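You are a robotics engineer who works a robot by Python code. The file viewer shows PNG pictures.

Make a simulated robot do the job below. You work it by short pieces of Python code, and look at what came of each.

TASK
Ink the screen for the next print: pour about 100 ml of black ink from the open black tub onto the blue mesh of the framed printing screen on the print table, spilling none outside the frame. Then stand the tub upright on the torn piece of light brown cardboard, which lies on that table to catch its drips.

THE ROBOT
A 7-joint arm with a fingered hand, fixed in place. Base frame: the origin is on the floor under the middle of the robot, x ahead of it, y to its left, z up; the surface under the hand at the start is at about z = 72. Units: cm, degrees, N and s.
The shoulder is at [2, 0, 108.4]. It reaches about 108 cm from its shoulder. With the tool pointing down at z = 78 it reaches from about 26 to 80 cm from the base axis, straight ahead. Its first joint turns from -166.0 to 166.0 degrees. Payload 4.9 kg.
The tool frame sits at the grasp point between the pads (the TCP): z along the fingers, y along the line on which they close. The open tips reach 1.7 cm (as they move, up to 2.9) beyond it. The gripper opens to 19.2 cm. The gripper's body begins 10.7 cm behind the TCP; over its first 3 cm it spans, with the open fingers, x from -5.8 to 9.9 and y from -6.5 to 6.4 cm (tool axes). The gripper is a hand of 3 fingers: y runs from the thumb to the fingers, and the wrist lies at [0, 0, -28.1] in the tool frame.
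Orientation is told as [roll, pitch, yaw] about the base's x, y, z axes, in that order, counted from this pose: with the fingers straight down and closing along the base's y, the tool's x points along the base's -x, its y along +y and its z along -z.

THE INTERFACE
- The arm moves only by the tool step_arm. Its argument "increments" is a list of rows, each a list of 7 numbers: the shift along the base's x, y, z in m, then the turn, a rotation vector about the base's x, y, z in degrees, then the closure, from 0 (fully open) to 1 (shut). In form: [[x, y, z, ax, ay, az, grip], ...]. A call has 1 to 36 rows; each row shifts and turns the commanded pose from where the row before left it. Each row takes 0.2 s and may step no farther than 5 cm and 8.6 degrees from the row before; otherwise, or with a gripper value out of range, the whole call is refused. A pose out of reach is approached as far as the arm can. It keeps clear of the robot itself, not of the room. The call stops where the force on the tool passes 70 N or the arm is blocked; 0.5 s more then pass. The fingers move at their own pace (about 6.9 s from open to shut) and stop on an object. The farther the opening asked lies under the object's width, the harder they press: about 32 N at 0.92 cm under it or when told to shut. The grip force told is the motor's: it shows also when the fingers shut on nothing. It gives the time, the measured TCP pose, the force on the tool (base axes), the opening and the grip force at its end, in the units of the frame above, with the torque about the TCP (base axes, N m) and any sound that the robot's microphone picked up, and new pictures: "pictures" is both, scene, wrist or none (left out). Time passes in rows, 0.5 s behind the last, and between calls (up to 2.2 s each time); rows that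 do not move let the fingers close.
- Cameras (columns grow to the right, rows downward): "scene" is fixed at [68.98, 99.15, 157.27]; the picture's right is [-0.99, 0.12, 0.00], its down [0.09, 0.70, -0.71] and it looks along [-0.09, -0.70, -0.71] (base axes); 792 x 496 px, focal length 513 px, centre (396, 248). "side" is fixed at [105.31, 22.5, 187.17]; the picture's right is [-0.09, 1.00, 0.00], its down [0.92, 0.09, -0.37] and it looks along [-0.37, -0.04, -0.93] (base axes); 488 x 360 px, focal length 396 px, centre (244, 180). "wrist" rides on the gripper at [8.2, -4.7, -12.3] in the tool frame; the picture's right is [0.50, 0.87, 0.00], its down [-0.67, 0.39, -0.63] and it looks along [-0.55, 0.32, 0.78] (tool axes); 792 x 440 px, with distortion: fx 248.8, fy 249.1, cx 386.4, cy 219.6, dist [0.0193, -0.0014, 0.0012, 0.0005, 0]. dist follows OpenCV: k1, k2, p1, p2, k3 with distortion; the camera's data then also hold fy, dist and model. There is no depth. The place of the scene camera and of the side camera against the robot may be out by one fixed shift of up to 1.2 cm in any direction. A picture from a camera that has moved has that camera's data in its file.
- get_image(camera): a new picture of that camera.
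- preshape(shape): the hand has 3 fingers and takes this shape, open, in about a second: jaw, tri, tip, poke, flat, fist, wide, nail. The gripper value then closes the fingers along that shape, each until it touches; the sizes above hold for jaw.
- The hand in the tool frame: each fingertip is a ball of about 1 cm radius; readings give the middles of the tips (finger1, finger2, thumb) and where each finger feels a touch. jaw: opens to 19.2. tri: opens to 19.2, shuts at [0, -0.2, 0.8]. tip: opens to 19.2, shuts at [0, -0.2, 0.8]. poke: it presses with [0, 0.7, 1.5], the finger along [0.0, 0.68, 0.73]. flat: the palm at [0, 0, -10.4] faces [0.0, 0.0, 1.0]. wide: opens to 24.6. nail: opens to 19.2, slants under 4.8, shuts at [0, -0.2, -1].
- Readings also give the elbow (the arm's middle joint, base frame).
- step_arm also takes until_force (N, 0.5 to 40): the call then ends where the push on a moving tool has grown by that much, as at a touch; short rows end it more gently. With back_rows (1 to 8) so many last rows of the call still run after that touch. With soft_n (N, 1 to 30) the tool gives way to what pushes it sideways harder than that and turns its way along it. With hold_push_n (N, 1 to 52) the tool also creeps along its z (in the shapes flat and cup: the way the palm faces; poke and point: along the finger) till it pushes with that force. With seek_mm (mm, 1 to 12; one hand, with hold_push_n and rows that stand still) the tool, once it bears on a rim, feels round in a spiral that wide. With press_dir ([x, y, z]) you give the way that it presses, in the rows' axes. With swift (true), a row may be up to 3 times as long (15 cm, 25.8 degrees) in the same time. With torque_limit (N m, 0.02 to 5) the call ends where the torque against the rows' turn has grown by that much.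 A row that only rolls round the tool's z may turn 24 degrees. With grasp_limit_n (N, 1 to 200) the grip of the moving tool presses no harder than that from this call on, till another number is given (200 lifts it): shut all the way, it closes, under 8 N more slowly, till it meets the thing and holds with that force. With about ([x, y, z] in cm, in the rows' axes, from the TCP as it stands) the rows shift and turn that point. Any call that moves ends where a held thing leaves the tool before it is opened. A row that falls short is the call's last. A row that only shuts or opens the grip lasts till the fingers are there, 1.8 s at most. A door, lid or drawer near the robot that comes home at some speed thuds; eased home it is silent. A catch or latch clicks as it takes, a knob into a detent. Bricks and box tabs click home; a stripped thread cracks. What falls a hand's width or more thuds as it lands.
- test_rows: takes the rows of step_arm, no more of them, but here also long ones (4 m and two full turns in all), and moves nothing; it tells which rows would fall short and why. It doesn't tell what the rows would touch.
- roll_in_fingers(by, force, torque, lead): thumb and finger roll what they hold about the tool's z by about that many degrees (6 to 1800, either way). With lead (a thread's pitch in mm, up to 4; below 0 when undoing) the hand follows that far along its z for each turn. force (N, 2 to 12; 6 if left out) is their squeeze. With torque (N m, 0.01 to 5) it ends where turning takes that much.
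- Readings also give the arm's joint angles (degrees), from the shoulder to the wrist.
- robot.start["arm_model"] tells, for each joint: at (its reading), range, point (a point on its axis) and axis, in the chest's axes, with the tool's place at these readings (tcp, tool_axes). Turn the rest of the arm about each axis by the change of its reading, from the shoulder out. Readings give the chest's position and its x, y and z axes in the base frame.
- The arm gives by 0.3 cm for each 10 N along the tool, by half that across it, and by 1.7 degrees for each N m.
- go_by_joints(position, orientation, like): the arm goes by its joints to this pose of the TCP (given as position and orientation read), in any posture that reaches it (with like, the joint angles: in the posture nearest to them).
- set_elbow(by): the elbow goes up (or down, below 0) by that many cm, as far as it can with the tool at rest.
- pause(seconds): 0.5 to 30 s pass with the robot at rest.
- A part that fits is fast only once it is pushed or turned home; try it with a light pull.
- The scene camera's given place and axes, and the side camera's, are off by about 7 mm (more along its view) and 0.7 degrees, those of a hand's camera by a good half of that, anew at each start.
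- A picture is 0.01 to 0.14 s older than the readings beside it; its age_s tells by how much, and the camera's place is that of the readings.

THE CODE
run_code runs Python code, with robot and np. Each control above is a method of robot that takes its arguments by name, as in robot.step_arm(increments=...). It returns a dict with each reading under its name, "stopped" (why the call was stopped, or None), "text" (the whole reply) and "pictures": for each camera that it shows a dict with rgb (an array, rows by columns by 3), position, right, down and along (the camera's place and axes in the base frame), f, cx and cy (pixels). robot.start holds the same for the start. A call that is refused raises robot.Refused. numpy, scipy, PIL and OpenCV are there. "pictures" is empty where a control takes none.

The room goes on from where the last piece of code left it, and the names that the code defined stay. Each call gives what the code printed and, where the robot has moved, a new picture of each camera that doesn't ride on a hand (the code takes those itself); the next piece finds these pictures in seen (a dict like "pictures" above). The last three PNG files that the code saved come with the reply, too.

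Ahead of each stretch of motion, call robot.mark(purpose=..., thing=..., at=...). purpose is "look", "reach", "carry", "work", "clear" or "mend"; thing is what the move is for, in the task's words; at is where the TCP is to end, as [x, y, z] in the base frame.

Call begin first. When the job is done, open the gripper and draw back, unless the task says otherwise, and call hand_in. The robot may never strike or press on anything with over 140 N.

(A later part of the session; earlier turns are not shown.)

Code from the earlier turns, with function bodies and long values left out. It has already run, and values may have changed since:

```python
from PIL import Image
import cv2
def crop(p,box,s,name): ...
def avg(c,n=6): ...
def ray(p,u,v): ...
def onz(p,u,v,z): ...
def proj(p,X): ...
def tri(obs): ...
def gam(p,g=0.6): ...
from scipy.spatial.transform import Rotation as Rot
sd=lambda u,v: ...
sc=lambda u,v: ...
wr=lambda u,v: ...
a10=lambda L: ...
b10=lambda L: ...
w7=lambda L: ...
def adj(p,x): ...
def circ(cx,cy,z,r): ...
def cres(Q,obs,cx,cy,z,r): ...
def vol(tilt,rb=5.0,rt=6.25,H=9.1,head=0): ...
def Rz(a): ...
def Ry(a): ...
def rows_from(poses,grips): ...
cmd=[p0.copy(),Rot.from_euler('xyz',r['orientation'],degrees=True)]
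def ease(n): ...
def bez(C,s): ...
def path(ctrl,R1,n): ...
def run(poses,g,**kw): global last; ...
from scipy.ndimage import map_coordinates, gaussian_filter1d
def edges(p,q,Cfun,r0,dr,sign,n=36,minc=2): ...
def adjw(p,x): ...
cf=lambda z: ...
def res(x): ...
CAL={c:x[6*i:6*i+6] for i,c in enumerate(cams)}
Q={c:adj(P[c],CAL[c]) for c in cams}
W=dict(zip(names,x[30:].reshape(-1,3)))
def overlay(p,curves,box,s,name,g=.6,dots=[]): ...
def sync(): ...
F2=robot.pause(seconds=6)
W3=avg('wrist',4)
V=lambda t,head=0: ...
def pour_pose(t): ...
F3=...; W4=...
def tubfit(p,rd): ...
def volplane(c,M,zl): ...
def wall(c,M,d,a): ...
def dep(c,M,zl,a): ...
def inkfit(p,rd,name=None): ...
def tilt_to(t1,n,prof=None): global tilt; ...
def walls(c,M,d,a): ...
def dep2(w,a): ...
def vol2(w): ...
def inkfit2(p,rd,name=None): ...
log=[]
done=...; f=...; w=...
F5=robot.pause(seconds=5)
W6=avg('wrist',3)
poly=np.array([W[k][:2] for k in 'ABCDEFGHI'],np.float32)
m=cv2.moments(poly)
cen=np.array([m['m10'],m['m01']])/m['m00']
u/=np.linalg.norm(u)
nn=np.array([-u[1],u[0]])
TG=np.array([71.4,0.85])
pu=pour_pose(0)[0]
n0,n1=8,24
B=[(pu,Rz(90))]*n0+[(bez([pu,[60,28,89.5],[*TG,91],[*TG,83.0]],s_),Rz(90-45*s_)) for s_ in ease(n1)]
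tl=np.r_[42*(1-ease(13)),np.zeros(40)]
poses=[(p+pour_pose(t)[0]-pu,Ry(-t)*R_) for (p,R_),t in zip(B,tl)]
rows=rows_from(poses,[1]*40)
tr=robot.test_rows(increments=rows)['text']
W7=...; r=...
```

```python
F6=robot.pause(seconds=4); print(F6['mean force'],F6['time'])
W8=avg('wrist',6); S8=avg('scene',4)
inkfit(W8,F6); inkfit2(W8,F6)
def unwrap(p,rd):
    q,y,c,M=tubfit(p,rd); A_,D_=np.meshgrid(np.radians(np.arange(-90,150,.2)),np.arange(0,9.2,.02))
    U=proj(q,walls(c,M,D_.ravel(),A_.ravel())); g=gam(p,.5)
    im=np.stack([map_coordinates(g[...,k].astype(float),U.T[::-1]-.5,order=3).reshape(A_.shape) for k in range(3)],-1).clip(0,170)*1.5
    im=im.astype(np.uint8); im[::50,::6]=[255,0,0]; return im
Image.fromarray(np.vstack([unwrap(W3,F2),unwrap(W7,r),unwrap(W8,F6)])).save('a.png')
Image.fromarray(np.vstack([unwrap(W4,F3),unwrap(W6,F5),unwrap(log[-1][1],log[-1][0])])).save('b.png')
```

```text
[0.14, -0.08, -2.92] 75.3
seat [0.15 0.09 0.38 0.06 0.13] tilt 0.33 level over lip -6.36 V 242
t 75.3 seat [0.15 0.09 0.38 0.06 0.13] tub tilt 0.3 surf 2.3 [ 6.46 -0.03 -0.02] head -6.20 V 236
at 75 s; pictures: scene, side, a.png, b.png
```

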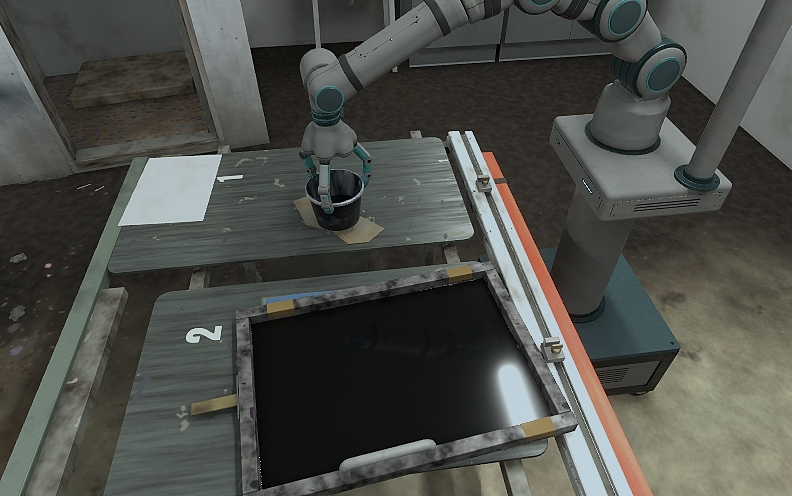

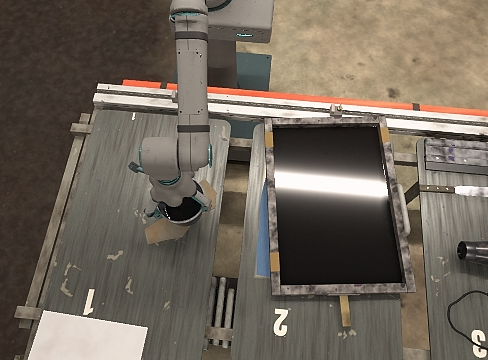

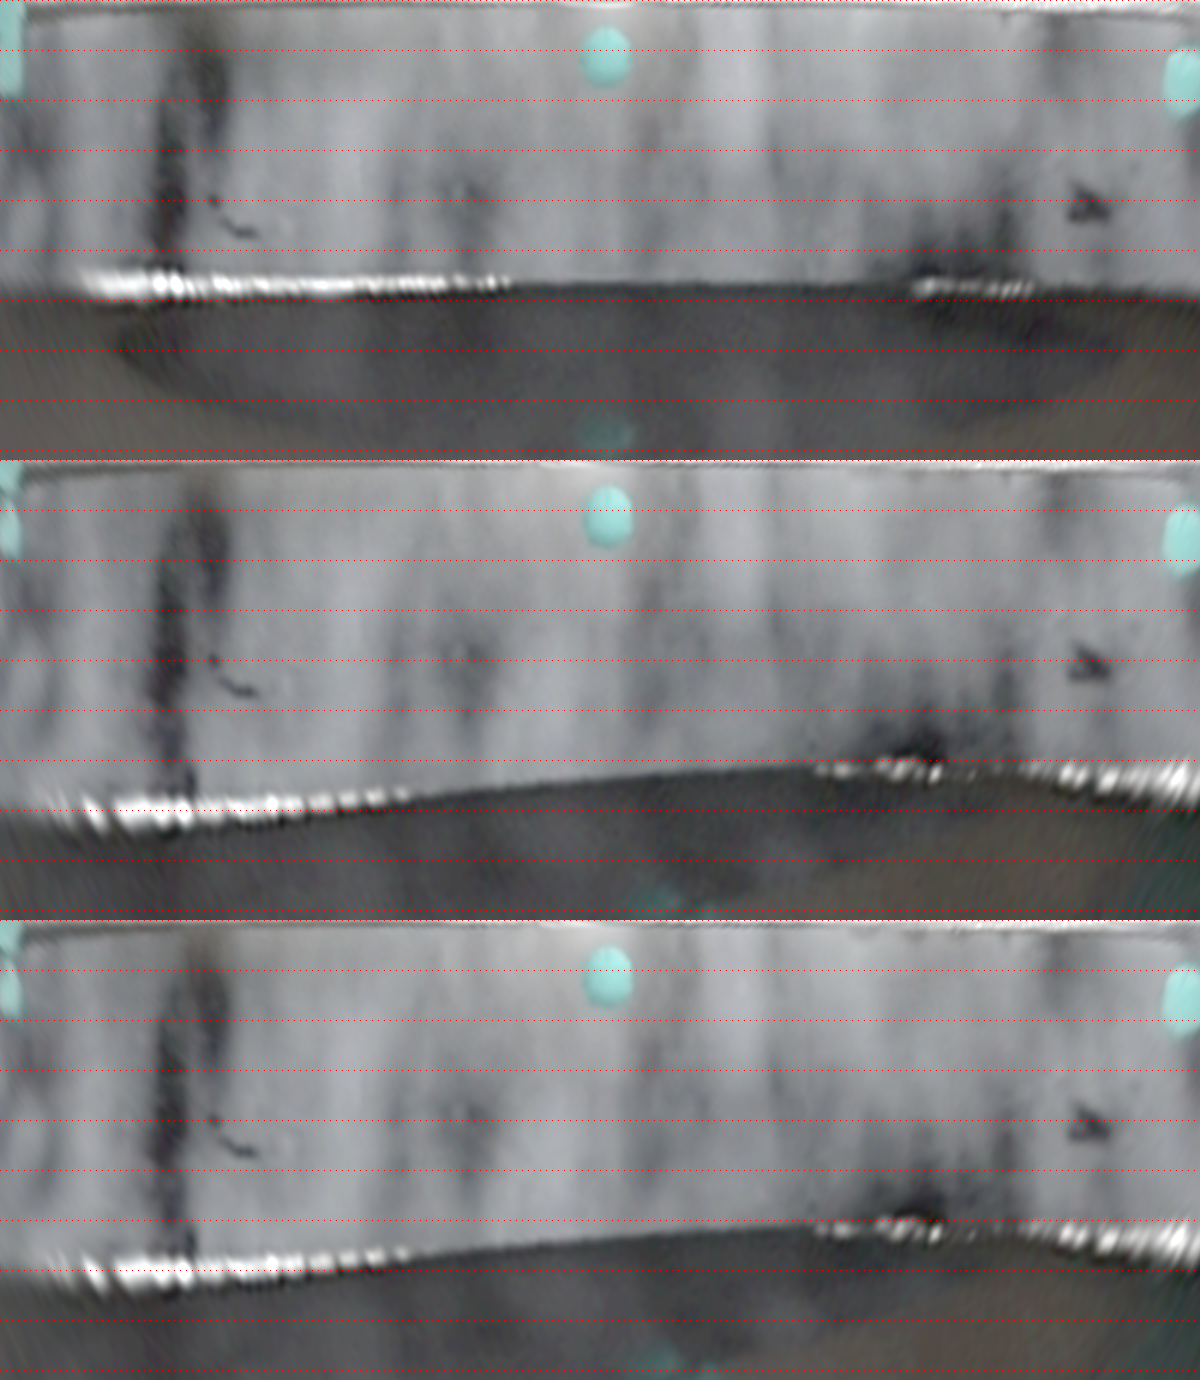

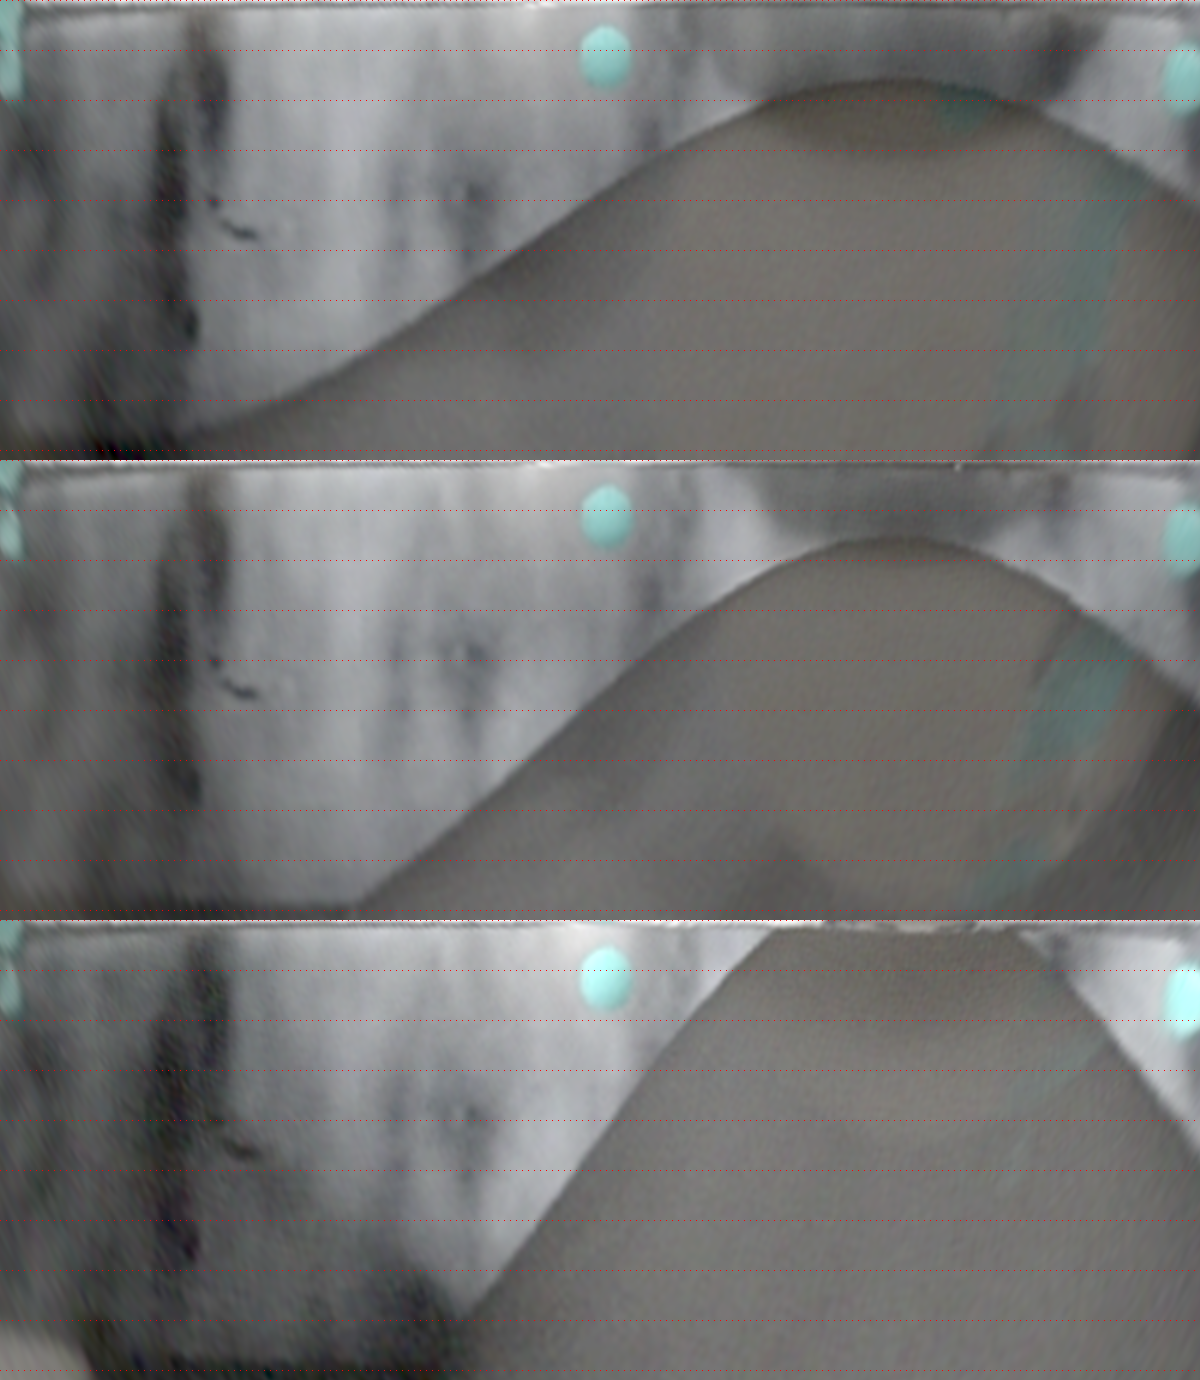

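```python
last=F6; sync()
robot.mark(purpose='carry',thing='tub, onto the torn piece of cardboard',at=[71.45,0.8,81.2])
r=run(path([[71.47,0.8,80.8]],Rz(45),12),1.0,until_force=2.5)
f=robot.pause(seconds=1); print(f['mean force'],f['position'],f['ft_torque'])
```

```text
stopped in row 10: the force on the tool changed by as much as was asked; the commanded pose now lies on the row's line, as far along as the tool got time: 77.8
position: [71.56, 0.72, 81.41]
orientation: [0.2, -0.3, 44.9]
force: [0.0, 0.0, -1.9]
ft_torque: [-0.08, -0.05, 0.03]
grip_width: 12.15
grip_force: 16.2
shape: jaw
fingertips: [[6.03, 3.72, 0.76], [-6.12, 3.78, 0.82], [0.05, -7.05, 0.83]]
touch: [[5.3, 3.52, 0.74], [-5.5, 3.47, 0.71], [-0.2, -6.35, 0.42]]
joint angles: [-6.2, 46.4, 12.1, 61.1, 0.3, 60.4, -128.9]
elbow: [32.42, 3.29, 127.04]
joints allow a turn about the tool's z of: [300.0, -40.0]
chest position: [-0.02, 0.05, 108.43]
chest axes: [[1.0, 0.0, -0.0001], [0.0, 1.0, 0.0], [0.0001, 0.0, 1.0]]
stopped in row 10: the force on the tool changed by as much as was asked; the commanded pose now lies on the row's line, as far along as the tool got
[-0.03, 0.26, -1.9] [71.57, 0.73, 81.41] [-0.09, 0.03, 0.0]
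at 79 s; pictures: scene, side
```

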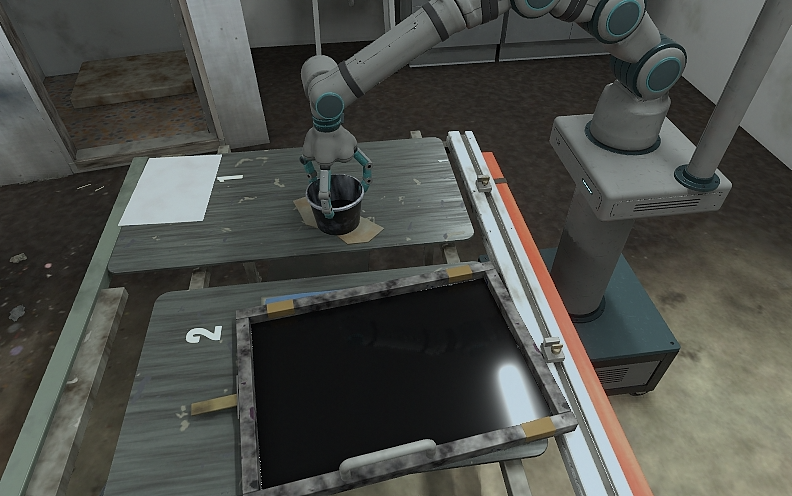

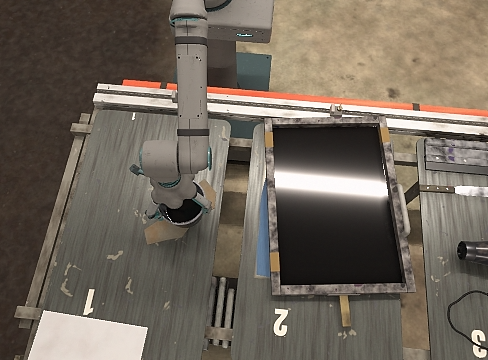

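```python
robot.mark(purpose='clear',thing='tub on the cardboard',at=[60,-1,102])
last=robot.step_arm(increments=[[0,0,-0.001,0,0,0,1],[0,0,0,0,0,0,1],[0,0,0,0,0,0,0.05]]); print(last['text'])
if last['grip_width']>15.5:
    sync(); p_=cmd[0]
    r=run(path([p_+[0,0,9],p_+[0,0,16],[60,-1,102]],Rz(45),13),0.0)
    S9=avg('scene',4); D9=avg('side',4); W9=avg('wrist',3)
    crop(gam(S9,.8),(200,120,620,496),3,'a.png'); crop(gam(D9,.8),(70,90,440,330),4,'b.png'); crop(gam(W9,.8),(0,0,792,440),2,'c.png')
```

```text
time: 80.6
position: [71.52, 0.85, 81.35]
orientation: [0.3, -0.3, 44.9]
force: [-0.3, 0.2, -0.3]
mean force: [-0.1, -0.12, -0.18]
ft_torque: [-0.03, -0.04, 0.02]
grip_width: 18.21
grip_force: 0.2
shape: jaw
fingertips: [[8.71, 5.03, 0.81], [-8.66, 4.99, 0.84], [0.0, -9.99, 0.82]]
joint angles: [-6.2, 46.4, 12.1, 61.2, 0.4, 60.4, -129.0]
elbow: [32.42, 3.29, 127.04]
joints allow a turn about the tool's z of: [300.0, -40.0]
chest position: [-0.02, 0.05, 108.43]
chest axes: [[1.0, 0.0, -0.0001], [0.0, 1.0, 0.0], [0.0001, 0.0, 1.0]]
None time: 83.7
position: [59.94, -1.01, 102.01]
orientation: [-0.3, -0.1, 44.9]
force: [-0.2, 0.5, -0.2]
ft_torque: [0.01, 0.02, 0.02]
grip_width: 19.19
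grip_force: 0.1
shape: jaw
fingertips: [[9.19, 5.29, 0.65], [-9.02, 5.25, 0.86], [-0.01, -10.51, 0.83]]
joint angles: [-5.8, 15.0, 11.6, 82.7, -0.1, 70.5, -129.1]
elbow: [18.44, 1.48, 140.56]
joints allow a turn about the tool's z of: [300.0, -40.0]
chest position: [-0.02, 0.05, 108.43]
chest axes: [[1.0, 0.0, -0.0001], [0.0, 1.0, 0.0], [0.0001, 0.0, 1.0]]
at 84 s; pictures: scene, side, a.png, b.png, c.png
```

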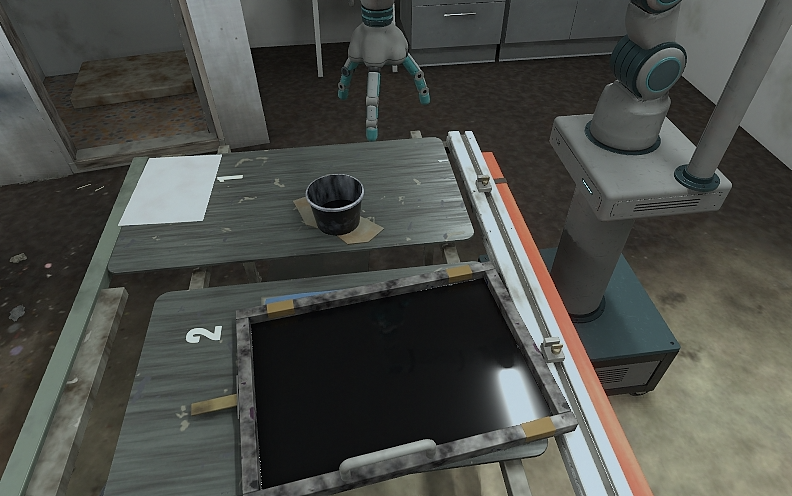

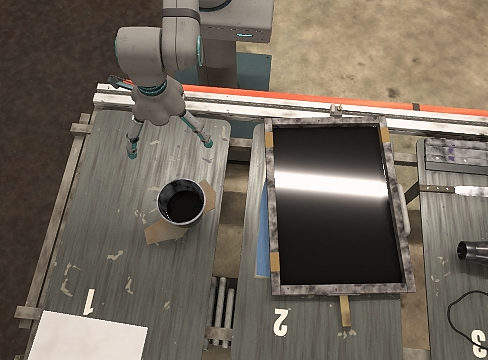

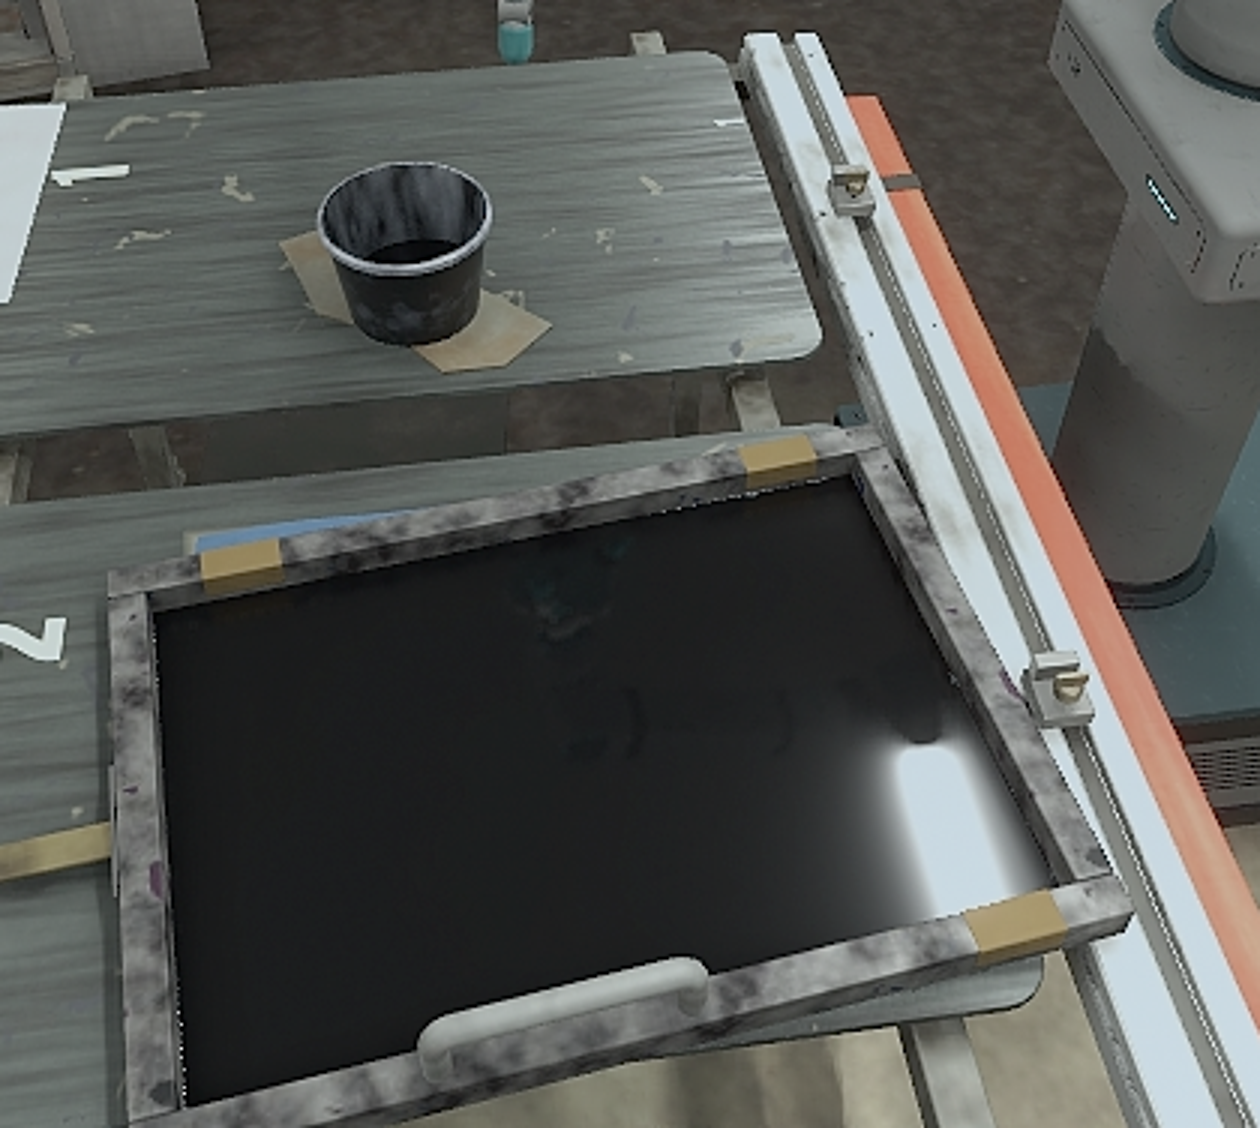

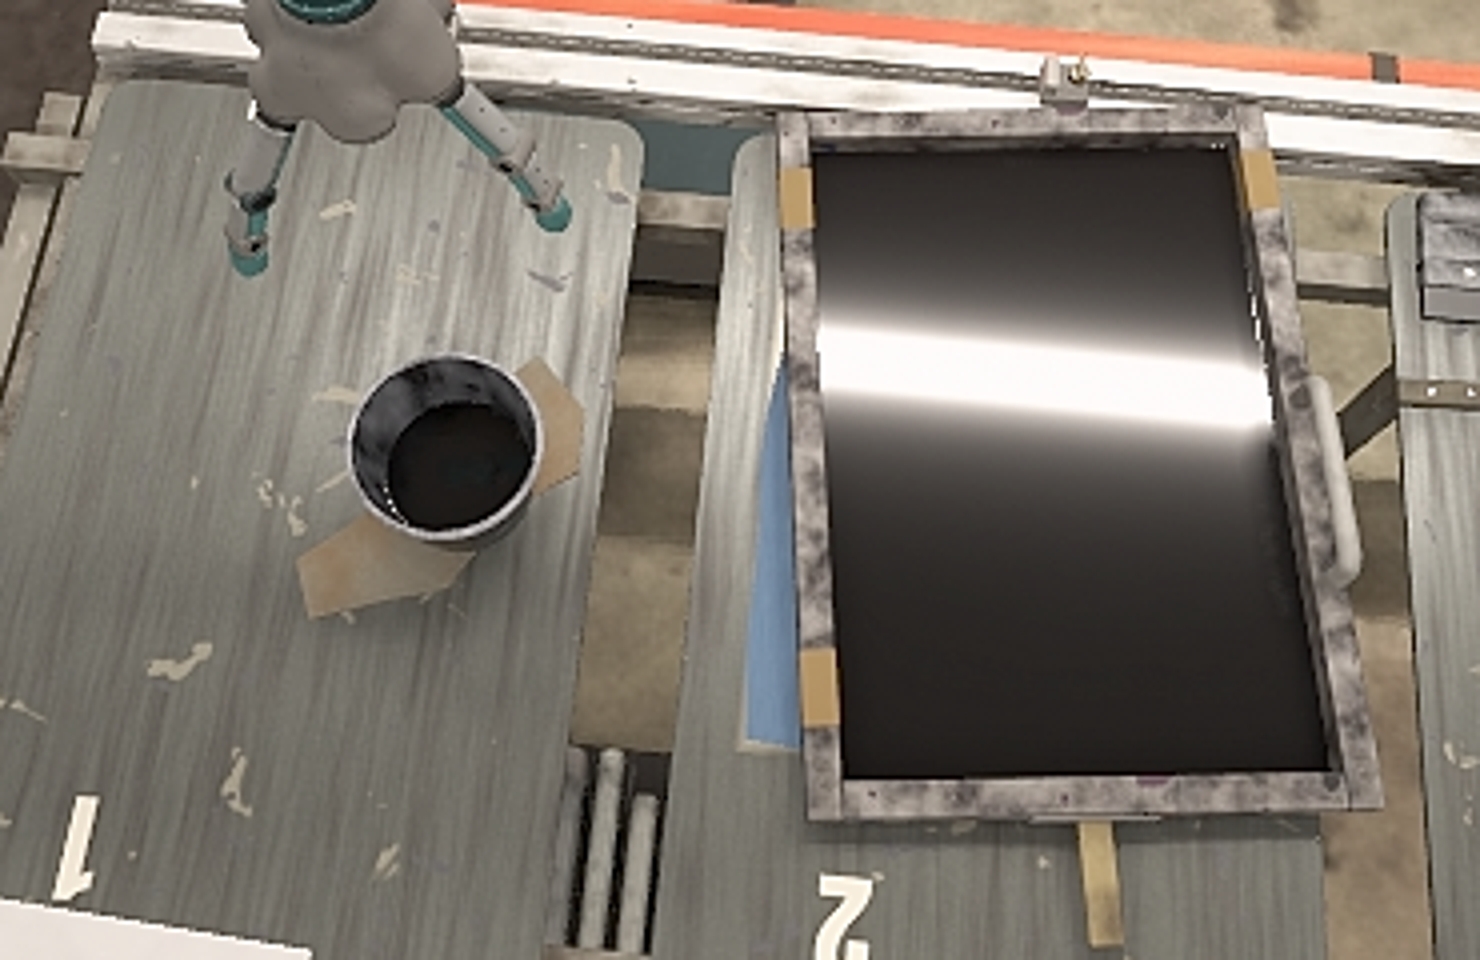

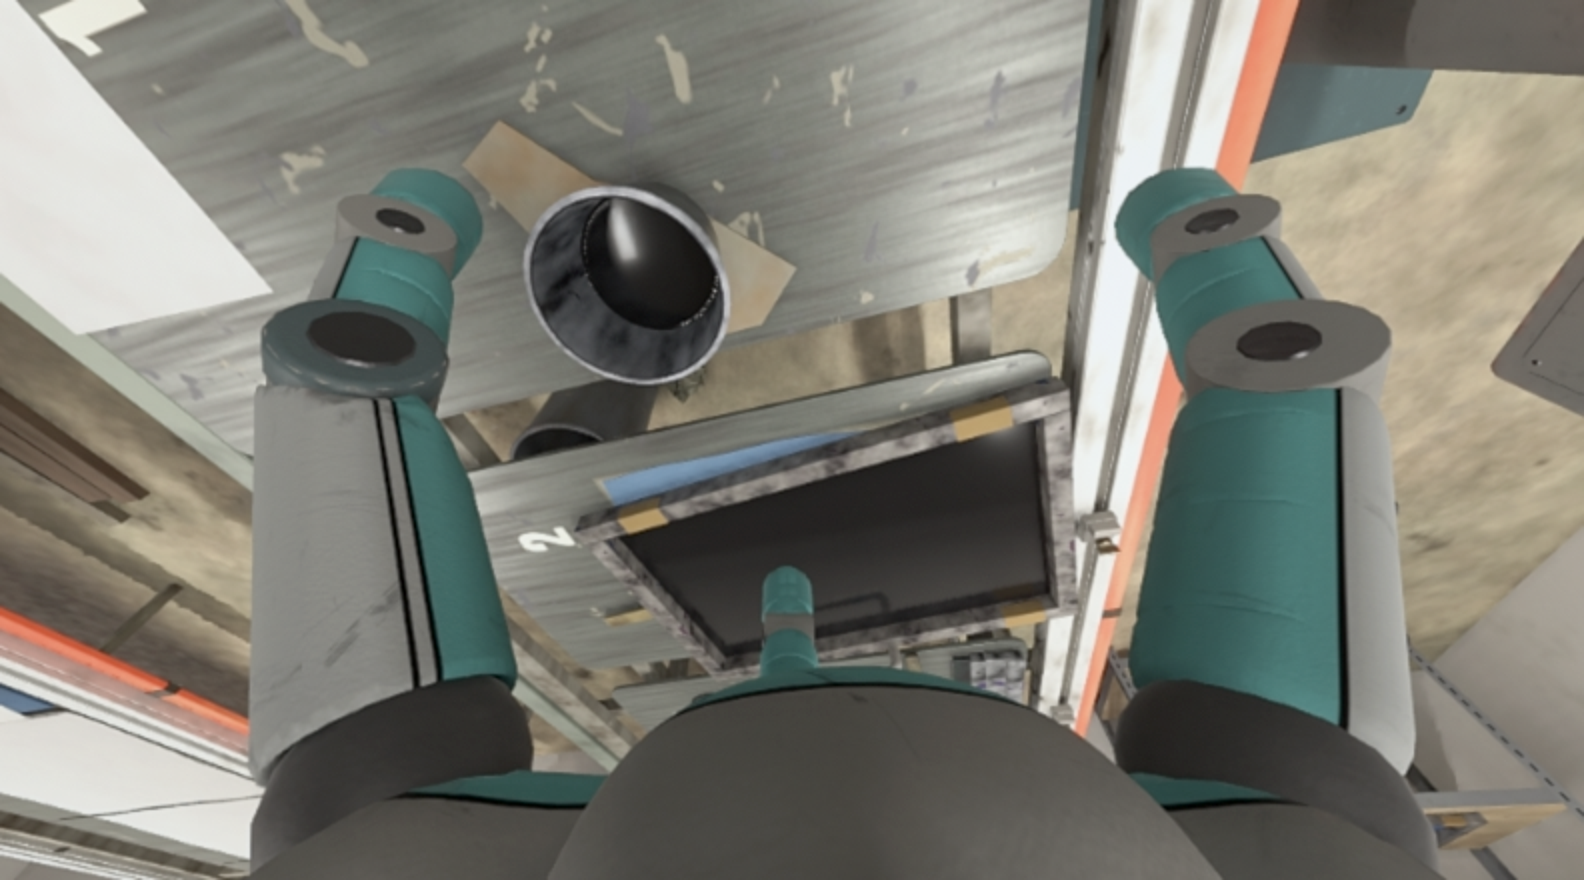

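Request:
hand_in()

```text
Handed in.
```

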